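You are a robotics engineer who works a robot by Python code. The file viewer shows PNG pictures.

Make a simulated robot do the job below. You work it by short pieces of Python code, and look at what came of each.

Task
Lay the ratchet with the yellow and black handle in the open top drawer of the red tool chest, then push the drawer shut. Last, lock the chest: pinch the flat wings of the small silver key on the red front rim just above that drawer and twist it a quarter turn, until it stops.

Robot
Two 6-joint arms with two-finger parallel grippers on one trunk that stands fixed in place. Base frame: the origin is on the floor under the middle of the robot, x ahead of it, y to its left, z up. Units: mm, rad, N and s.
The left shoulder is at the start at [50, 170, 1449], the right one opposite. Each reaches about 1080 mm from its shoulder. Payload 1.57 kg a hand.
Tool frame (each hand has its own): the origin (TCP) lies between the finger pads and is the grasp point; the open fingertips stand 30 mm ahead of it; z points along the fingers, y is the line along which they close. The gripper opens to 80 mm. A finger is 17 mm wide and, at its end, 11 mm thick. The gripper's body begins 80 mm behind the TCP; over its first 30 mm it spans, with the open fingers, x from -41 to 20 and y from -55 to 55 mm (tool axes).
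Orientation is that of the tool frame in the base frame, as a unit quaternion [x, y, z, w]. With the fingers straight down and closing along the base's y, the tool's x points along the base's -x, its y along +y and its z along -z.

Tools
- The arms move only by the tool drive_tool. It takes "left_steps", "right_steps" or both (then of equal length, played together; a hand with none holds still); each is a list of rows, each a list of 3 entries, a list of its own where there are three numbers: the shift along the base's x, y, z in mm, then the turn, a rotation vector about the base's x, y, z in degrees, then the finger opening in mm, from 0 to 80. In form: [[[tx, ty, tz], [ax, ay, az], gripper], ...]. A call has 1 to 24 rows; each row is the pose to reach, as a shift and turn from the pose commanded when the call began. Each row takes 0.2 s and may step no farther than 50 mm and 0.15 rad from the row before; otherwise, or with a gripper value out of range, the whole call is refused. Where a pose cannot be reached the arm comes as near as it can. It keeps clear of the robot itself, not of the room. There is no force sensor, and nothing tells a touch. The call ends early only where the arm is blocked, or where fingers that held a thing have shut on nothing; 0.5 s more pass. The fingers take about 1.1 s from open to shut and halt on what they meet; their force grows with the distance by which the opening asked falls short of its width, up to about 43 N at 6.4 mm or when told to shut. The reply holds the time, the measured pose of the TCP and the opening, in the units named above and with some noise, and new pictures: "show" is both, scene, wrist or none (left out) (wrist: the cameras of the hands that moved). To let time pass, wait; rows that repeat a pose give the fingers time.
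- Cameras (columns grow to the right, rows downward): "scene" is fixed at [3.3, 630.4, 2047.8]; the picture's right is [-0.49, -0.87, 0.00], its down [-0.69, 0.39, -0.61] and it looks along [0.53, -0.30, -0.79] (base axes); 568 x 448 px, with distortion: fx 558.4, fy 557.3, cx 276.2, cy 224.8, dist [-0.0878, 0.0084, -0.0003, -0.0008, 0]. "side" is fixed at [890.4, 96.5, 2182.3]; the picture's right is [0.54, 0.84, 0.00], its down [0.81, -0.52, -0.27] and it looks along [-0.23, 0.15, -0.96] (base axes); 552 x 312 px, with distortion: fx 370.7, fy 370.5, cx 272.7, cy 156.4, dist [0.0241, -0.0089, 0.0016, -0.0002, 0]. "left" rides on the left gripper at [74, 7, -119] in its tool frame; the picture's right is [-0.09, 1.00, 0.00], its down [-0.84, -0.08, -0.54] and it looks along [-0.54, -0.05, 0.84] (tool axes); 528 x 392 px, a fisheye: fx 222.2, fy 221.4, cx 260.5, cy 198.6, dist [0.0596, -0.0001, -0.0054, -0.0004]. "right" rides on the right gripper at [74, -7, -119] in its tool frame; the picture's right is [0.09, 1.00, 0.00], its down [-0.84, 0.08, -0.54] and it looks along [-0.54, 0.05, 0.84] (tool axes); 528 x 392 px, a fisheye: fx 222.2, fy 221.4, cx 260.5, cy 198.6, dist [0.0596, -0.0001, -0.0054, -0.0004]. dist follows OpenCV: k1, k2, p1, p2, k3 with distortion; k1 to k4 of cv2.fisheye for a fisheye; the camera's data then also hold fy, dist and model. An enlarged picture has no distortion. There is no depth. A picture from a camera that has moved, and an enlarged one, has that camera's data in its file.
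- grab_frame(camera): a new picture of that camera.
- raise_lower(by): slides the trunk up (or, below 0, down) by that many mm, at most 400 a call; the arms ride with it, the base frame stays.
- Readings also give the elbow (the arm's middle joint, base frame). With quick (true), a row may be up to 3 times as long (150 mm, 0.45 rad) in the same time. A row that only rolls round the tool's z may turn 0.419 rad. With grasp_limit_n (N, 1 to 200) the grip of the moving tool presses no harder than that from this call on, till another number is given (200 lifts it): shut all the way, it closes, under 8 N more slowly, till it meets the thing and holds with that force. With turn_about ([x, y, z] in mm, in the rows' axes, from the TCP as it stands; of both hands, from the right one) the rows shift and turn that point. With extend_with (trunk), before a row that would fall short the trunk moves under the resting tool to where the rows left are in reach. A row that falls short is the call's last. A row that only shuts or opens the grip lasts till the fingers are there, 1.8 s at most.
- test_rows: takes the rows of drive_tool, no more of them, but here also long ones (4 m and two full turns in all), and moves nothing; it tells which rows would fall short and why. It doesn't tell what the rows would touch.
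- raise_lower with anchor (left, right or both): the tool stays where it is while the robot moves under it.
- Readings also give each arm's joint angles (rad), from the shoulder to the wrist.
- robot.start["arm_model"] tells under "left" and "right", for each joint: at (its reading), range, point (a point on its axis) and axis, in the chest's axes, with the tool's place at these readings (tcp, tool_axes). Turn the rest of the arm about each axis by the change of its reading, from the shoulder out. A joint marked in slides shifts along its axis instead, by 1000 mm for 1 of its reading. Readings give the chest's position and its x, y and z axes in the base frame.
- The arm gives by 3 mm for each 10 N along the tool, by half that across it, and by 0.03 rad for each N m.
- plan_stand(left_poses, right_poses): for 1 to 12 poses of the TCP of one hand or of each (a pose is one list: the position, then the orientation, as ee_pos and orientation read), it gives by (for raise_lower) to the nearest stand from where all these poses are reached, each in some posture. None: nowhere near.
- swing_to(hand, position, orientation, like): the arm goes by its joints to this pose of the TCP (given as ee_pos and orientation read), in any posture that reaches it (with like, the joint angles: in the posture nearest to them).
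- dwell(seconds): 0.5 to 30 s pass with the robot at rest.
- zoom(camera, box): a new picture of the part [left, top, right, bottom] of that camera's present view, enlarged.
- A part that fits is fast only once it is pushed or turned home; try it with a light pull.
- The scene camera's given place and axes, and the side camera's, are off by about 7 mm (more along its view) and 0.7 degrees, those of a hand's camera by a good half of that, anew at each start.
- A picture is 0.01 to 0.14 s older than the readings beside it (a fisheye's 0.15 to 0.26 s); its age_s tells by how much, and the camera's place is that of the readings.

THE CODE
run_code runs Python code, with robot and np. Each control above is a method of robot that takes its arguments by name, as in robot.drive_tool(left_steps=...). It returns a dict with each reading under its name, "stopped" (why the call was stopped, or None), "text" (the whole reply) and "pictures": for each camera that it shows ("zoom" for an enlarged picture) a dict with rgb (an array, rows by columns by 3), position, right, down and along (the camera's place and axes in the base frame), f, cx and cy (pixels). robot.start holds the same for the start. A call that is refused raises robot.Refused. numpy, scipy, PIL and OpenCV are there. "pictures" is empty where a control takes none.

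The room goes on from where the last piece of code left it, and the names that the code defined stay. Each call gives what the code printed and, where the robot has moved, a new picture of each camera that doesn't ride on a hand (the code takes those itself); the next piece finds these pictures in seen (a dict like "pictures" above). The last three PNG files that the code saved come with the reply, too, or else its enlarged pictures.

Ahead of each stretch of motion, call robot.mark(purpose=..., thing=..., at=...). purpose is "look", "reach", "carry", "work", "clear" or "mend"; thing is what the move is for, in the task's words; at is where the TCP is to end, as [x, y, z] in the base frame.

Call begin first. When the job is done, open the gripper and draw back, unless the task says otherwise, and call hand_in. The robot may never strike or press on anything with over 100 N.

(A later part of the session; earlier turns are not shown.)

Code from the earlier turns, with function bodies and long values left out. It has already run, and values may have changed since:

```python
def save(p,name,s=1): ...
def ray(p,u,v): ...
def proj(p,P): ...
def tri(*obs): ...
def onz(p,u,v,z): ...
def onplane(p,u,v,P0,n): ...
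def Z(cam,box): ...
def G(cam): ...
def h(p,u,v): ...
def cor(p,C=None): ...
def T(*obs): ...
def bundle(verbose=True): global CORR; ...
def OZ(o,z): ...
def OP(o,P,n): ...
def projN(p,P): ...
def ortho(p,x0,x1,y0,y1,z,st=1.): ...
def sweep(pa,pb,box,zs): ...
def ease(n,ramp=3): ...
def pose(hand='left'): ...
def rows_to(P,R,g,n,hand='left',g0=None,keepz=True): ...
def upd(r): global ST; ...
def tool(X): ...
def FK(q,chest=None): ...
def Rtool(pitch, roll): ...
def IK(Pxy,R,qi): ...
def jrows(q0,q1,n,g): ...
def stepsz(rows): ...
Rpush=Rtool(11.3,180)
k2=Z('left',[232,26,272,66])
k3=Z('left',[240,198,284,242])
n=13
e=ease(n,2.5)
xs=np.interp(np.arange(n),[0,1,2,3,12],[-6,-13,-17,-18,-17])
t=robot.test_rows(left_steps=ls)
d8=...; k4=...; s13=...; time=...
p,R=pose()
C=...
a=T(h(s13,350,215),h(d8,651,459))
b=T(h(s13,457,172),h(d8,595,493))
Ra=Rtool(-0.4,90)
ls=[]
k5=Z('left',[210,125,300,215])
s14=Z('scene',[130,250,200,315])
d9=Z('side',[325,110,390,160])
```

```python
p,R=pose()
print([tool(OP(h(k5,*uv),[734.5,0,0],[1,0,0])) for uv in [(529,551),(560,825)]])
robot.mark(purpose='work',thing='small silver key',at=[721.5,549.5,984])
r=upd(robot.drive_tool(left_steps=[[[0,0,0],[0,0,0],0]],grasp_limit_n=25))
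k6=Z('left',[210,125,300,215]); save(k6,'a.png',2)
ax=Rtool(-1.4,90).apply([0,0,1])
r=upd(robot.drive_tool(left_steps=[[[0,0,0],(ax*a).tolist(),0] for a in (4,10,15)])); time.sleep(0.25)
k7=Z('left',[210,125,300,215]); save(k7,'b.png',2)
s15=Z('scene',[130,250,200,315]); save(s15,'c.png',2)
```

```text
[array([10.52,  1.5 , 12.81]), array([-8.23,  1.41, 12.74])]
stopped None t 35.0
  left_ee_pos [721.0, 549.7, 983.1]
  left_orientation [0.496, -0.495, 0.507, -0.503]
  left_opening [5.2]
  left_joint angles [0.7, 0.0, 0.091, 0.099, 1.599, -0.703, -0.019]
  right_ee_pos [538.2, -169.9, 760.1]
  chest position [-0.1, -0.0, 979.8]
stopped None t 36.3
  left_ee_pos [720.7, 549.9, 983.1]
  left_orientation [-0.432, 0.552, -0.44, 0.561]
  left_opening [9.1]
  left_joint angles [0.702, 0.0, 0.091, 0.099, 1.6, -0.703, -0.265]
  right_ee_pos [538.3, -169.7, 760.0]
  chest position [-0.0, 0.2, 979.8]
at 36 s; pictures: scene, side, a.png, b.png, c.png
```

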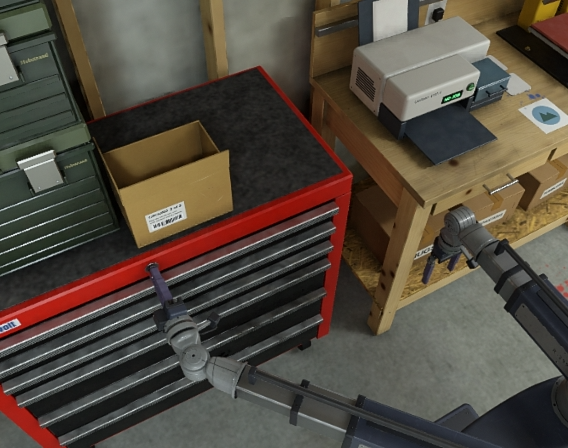

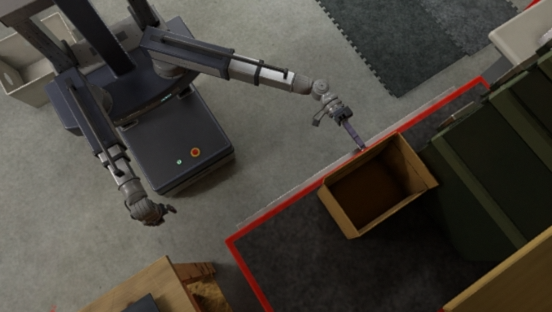

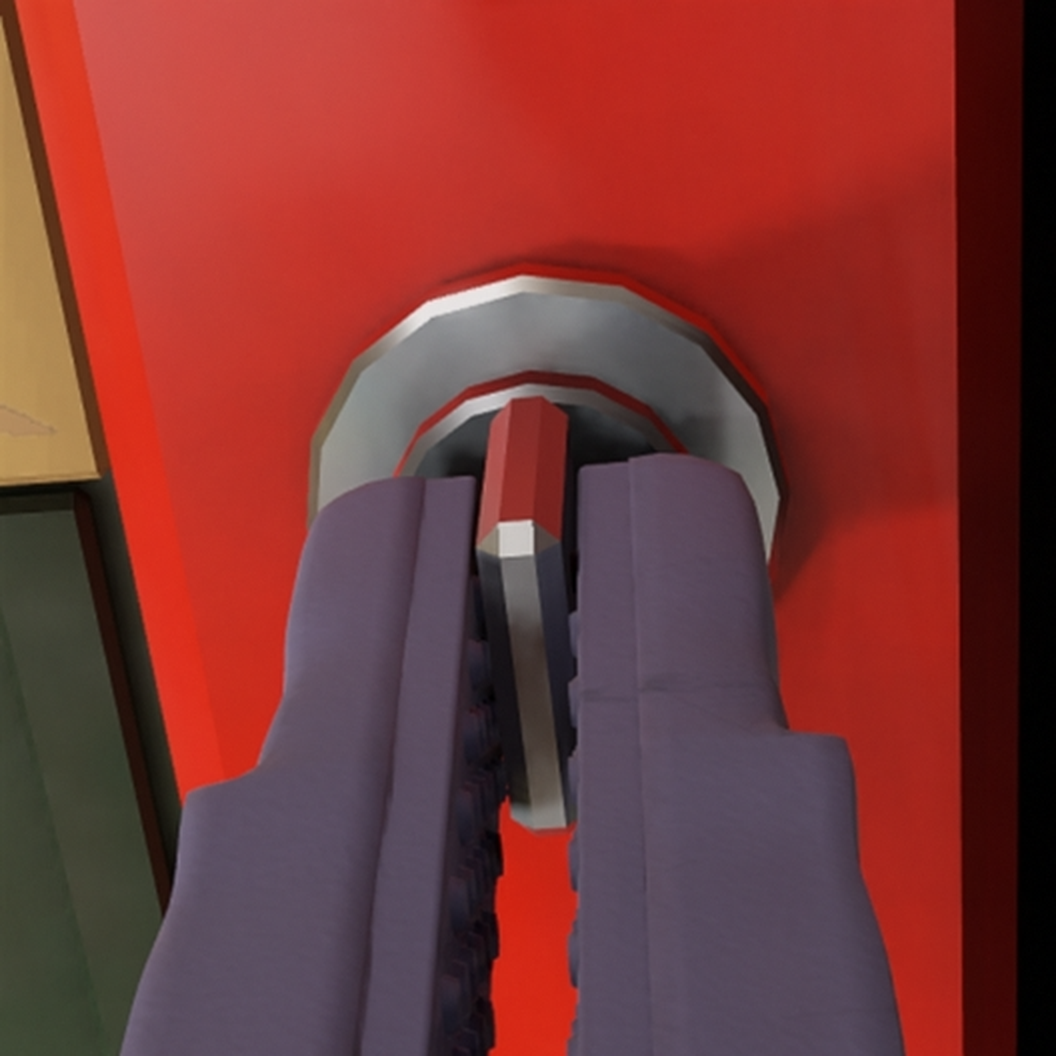

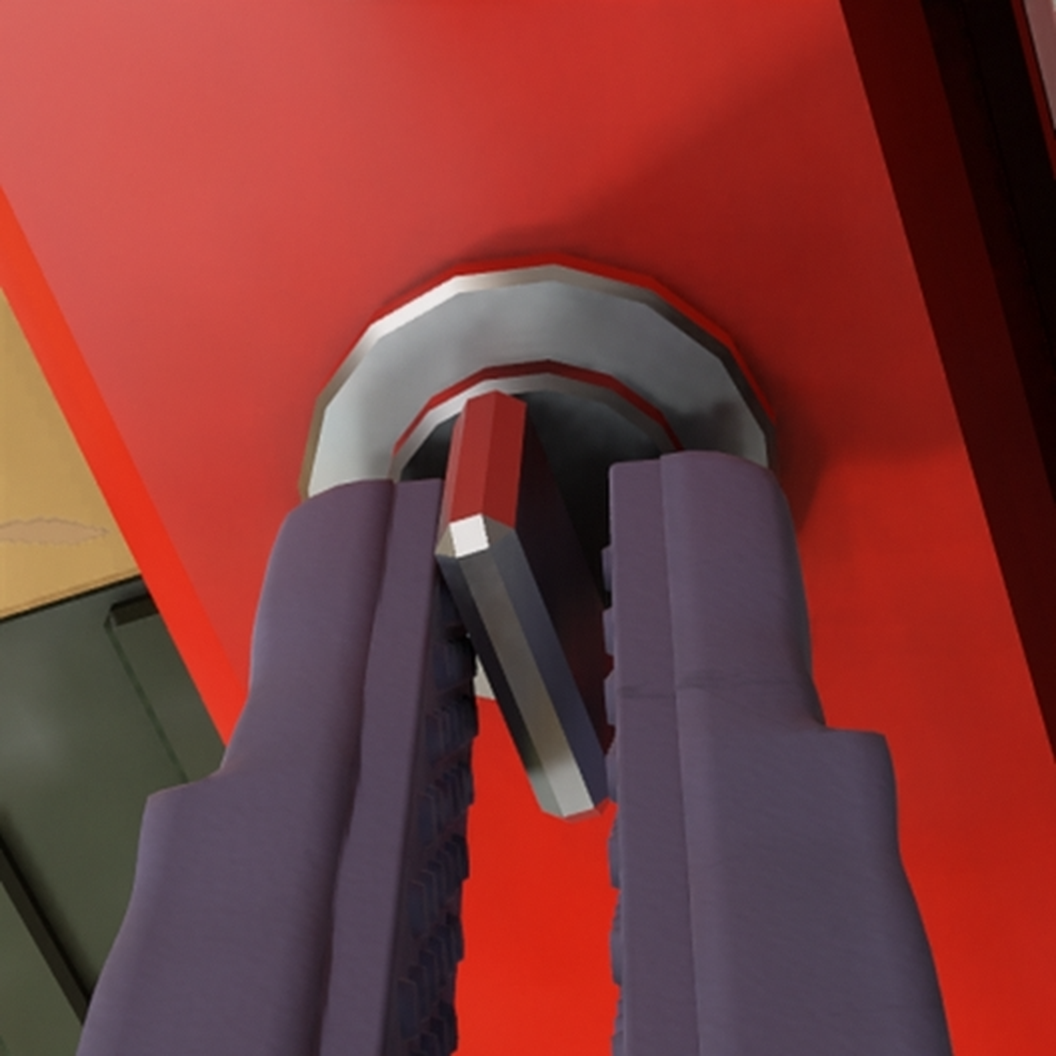

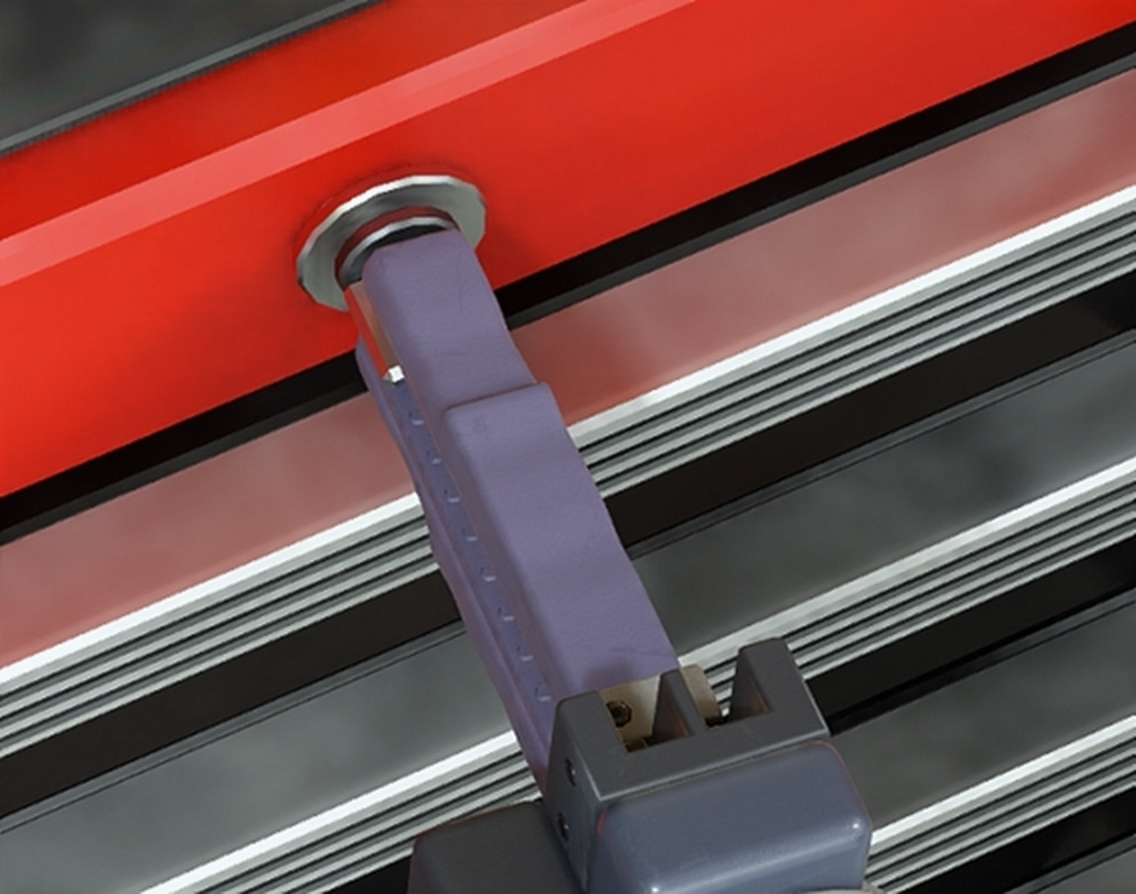

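```python
r=upd(robot.drive_tool(left_steps=[[[0,0,0],(ax*a).tolist(),0] for a in (-7,-16,-25,-32)]))
ang=-17
if r['left_opening']<6.5:
    r=upd(robot.drive_tool(left_steps=[[[0,0,0],(ax*a).tolist(),0] for a in (-8,-19,-31,-43,-54,-63,-70,-74,-76)]))
    ang=-93
time.sleep(0.25)
k8=Z('left',[210,125,300,215]); save(k8,'a.png',2)
s16=Z('scene',[130,250,200,315]); save(s16,'b.png',2)
d10=Z('side',[325,110,390,160]); save(d10,'c.png',2)
```

```text
stopped None t 37.7
  left_ee_pos [721.5, 550.5, 983.7]
  left_orientation [0.564, -0.415, 0.575, -0.424]
  left_opening [5.0]
  left_joint angles [0.7, 0.0, 0.091, 0.099, 1.6, -0.7, 0.278]
  right_ee_pos [538.4, -169.7, 759.9]
  chest position [0.2, 0.2, 979.8]
stopped None t 39.8
  left_ee_pos [721.5, 550.1, 983.5]
  left_orientation [0.7, 0.013, 0.714, 0.012]
  left_opening [5.2]
  left_joint angles [0.7, 0.0, 0.091, 0.099, 1.604, -0.7, 1.58]
  right_ee_pos [538.7, -169.6, 759.6]
  chest position [0.9, 0.9, 978.6]
at 40 s; pictures: scene, side, a.png, b.png, c.png
```

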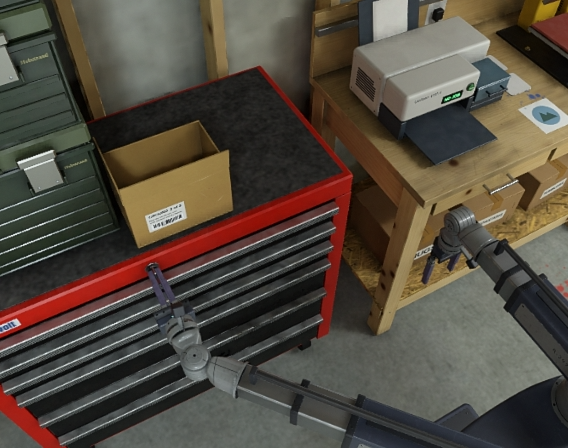

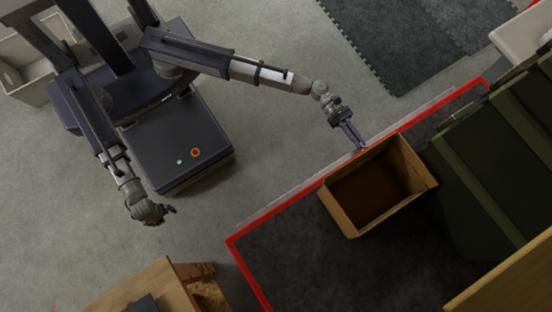

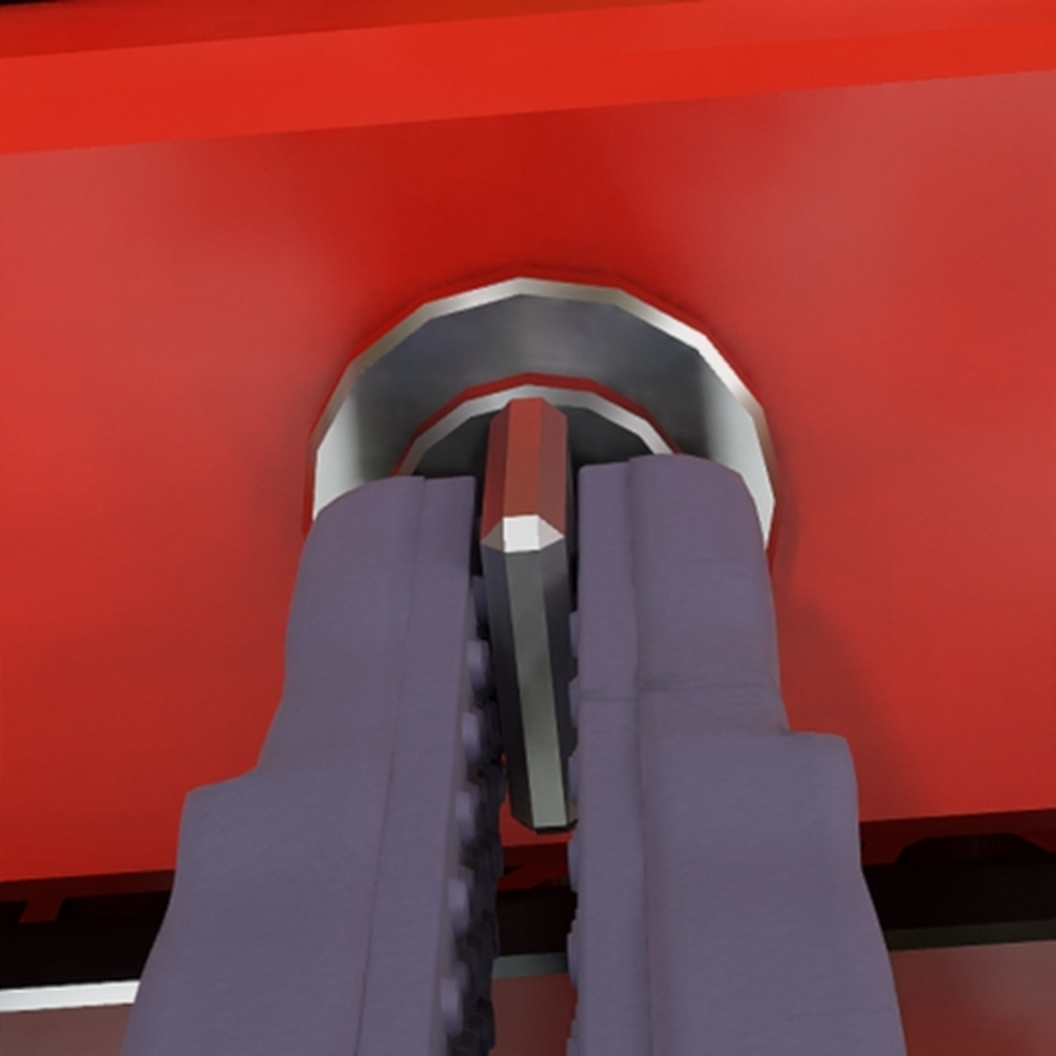

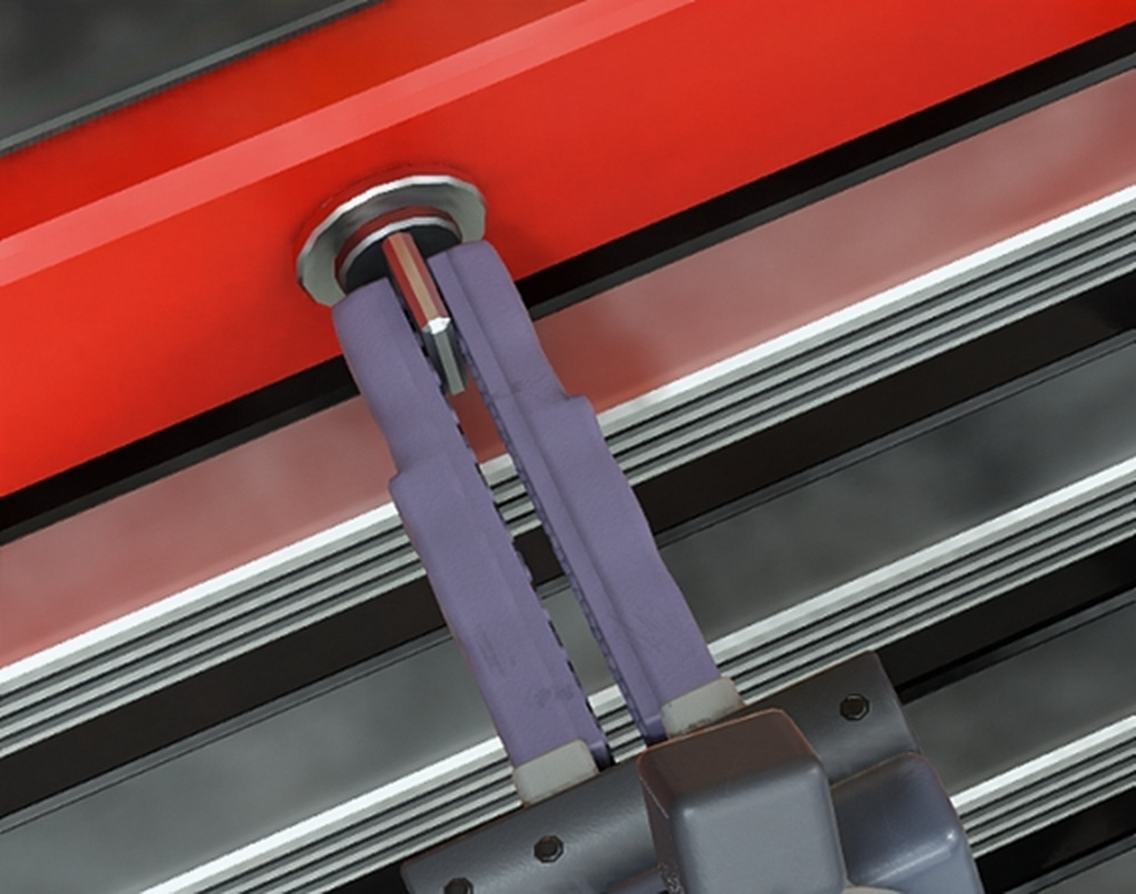

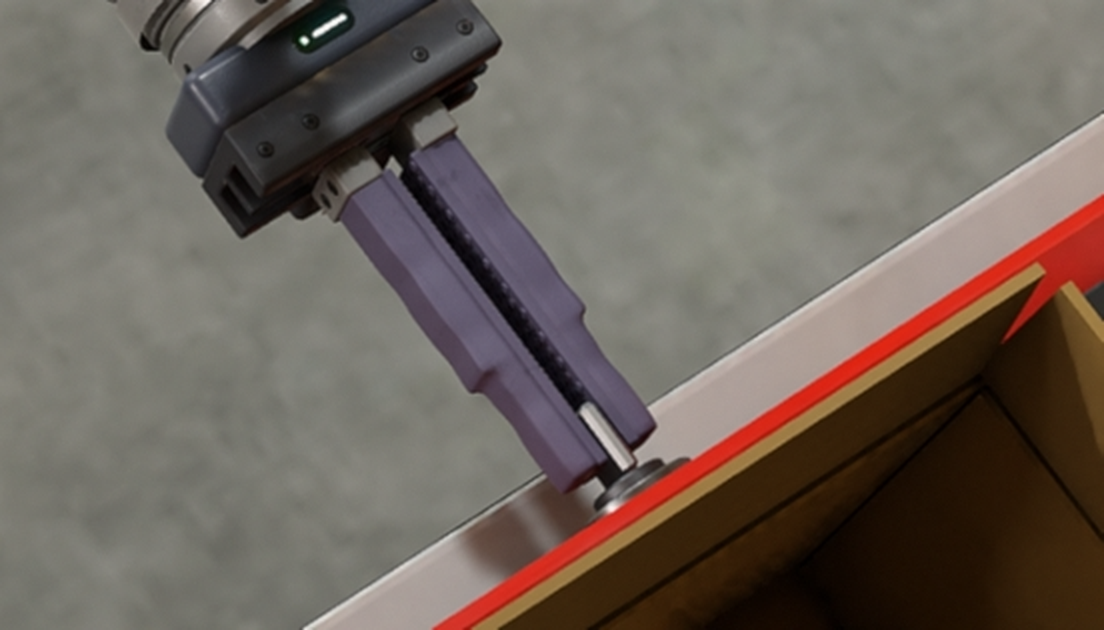

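```python
def angl(p,a,b,x):
    d=OP(h(p,*b),[x,0,0],[1,0,0])-OP(h(p,*a),[x,0,0],[1,0,0]); return np.degrees(np.arctan2(d[2],d[1]))
print('before: key',angl(k5,(529,551),(560,825),734),'rim',angl(k5,(965,0),(975,710),764))
print('cw: key',angl(k7,(473,551),(577,813),734),'rim',angl(k7,(840,0),(1052,765),764))
print('now: key',angl(k8,(521,551),(550,825),734),'rim',angl(k8,(0,154),(1055,70),764),angl(k8,(0,881),(1055,809),764))
p,R=pose(); x=R.apply([1,0,0]); print('hand',np.degrees(np.arctan2(-x[2],-x[1])))
```

```text
before: key 0.5102898204300934 rim 0.17350916694250537
cw: key 0.7195058318339176 rim 0.5179179940607224
now: key -91.22765548475593 rim 178.980552246305 178.96060536655423
hand -92.02520237802959
at 40 s; pictures: none, as the robot has not moved
```

```python
robot.mark(purpose='clear',thing='small silver key',at=[591,550,984])
ls=[[[0,0,0],[0,0,0],30]]+[[[-130*float(s),0,0],[0,0,0],80] for s in ease(7)]
r=upd(robot.drive_tool(left_steps=ls)); time.sleep(0.25)
l19=G('left'); save(l19,'a.png',2)
s17=Z('scene',[130,250,200,315]); save(s17,'b.png',2)
s18=Z('scene',[300,175,370,245]); save(s18,'c.png',2)
```

```text
stopped None t 42.5
  left_ee_pos [591.0, 549.4, 983.7]
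  left_orientation [0.698, 0.018, 0.716, 0.019]
  left_opening [80.0]
  left_joint angles [0.869, 0.0, 0.044, 0.052, 1.602, -0.867, 1.602]
  right_ee_pos [538.4, -169.6, 760.0]
  chest position [0.5, 0.8, 978.7]
at 43 s; pictures: scene, side, a.png, b.png, c.png
```

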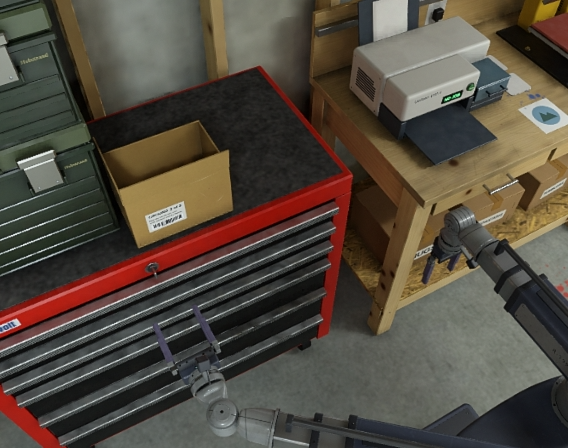

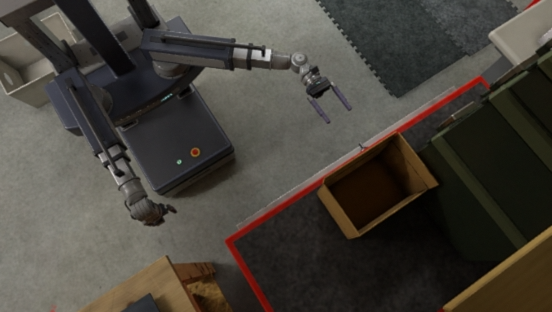

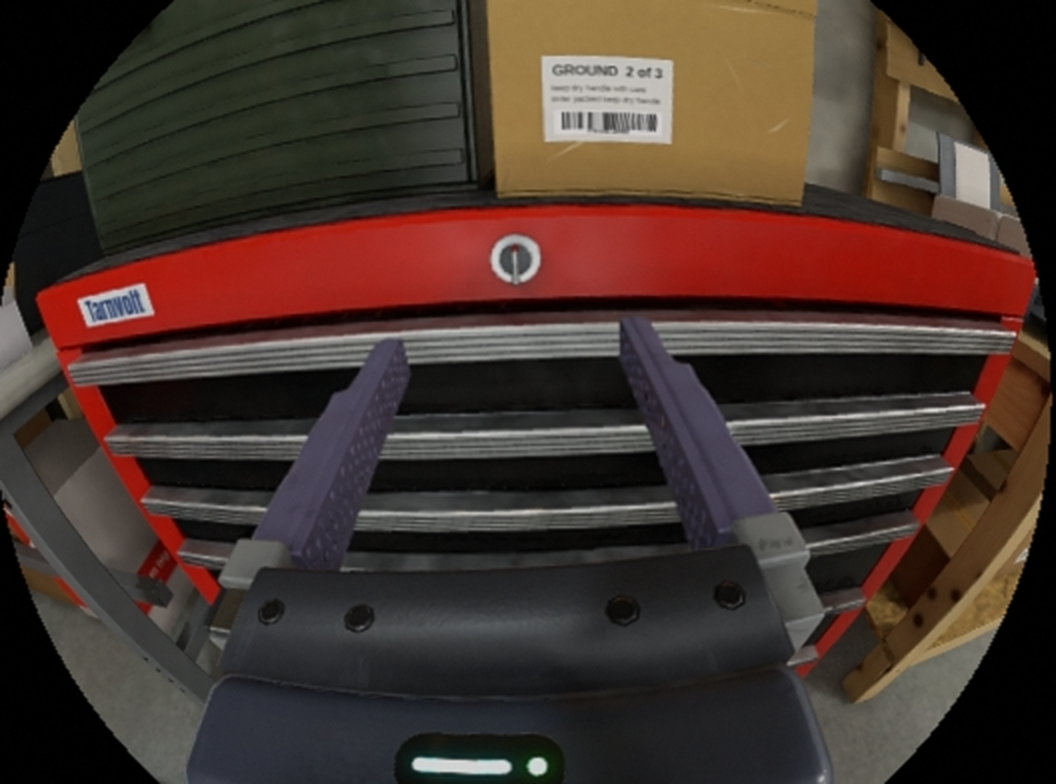

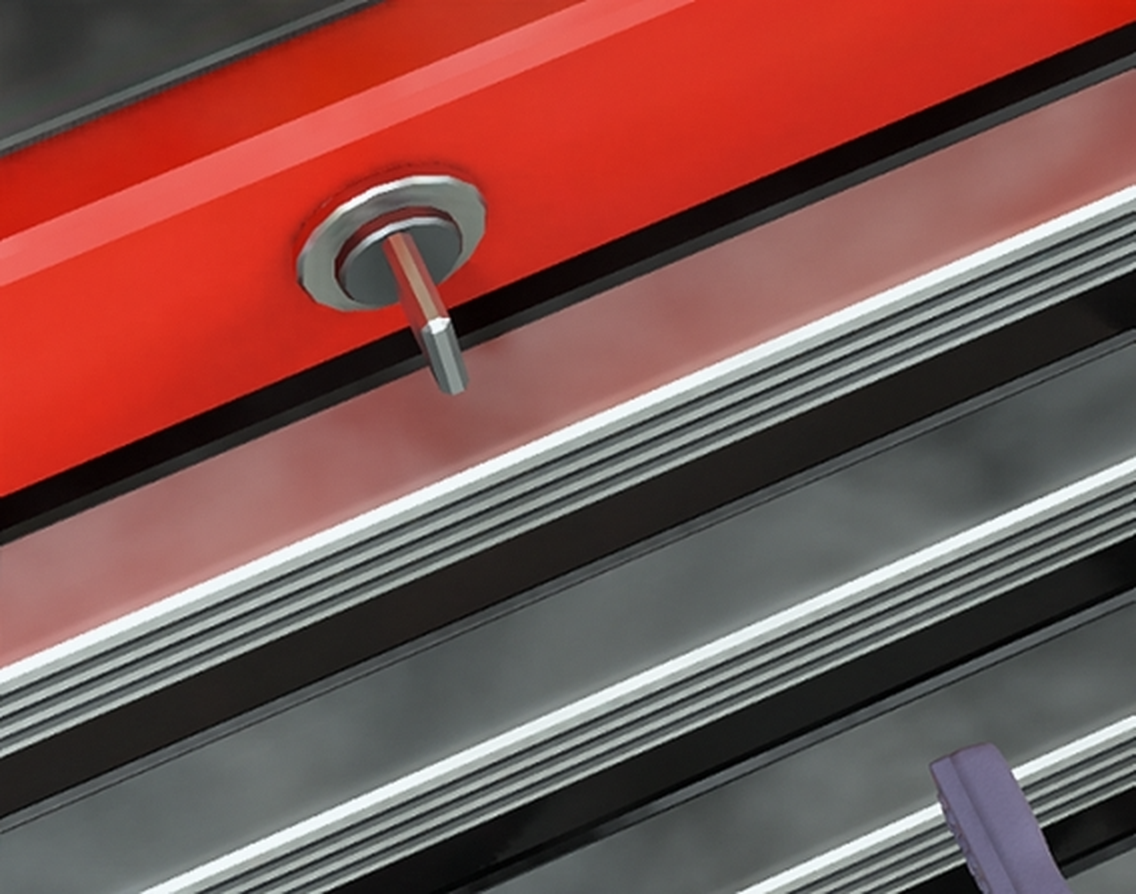

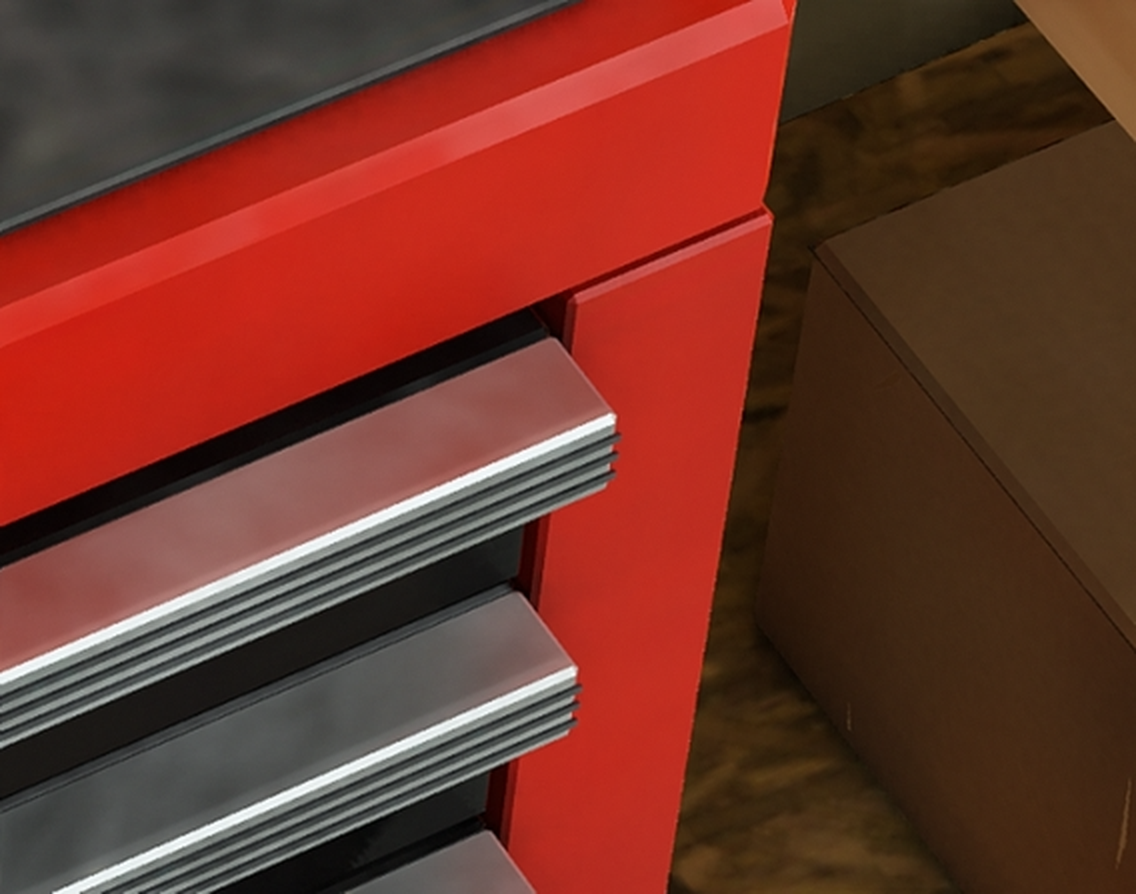

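Request:
hand_in()

```text
Handed in.
```

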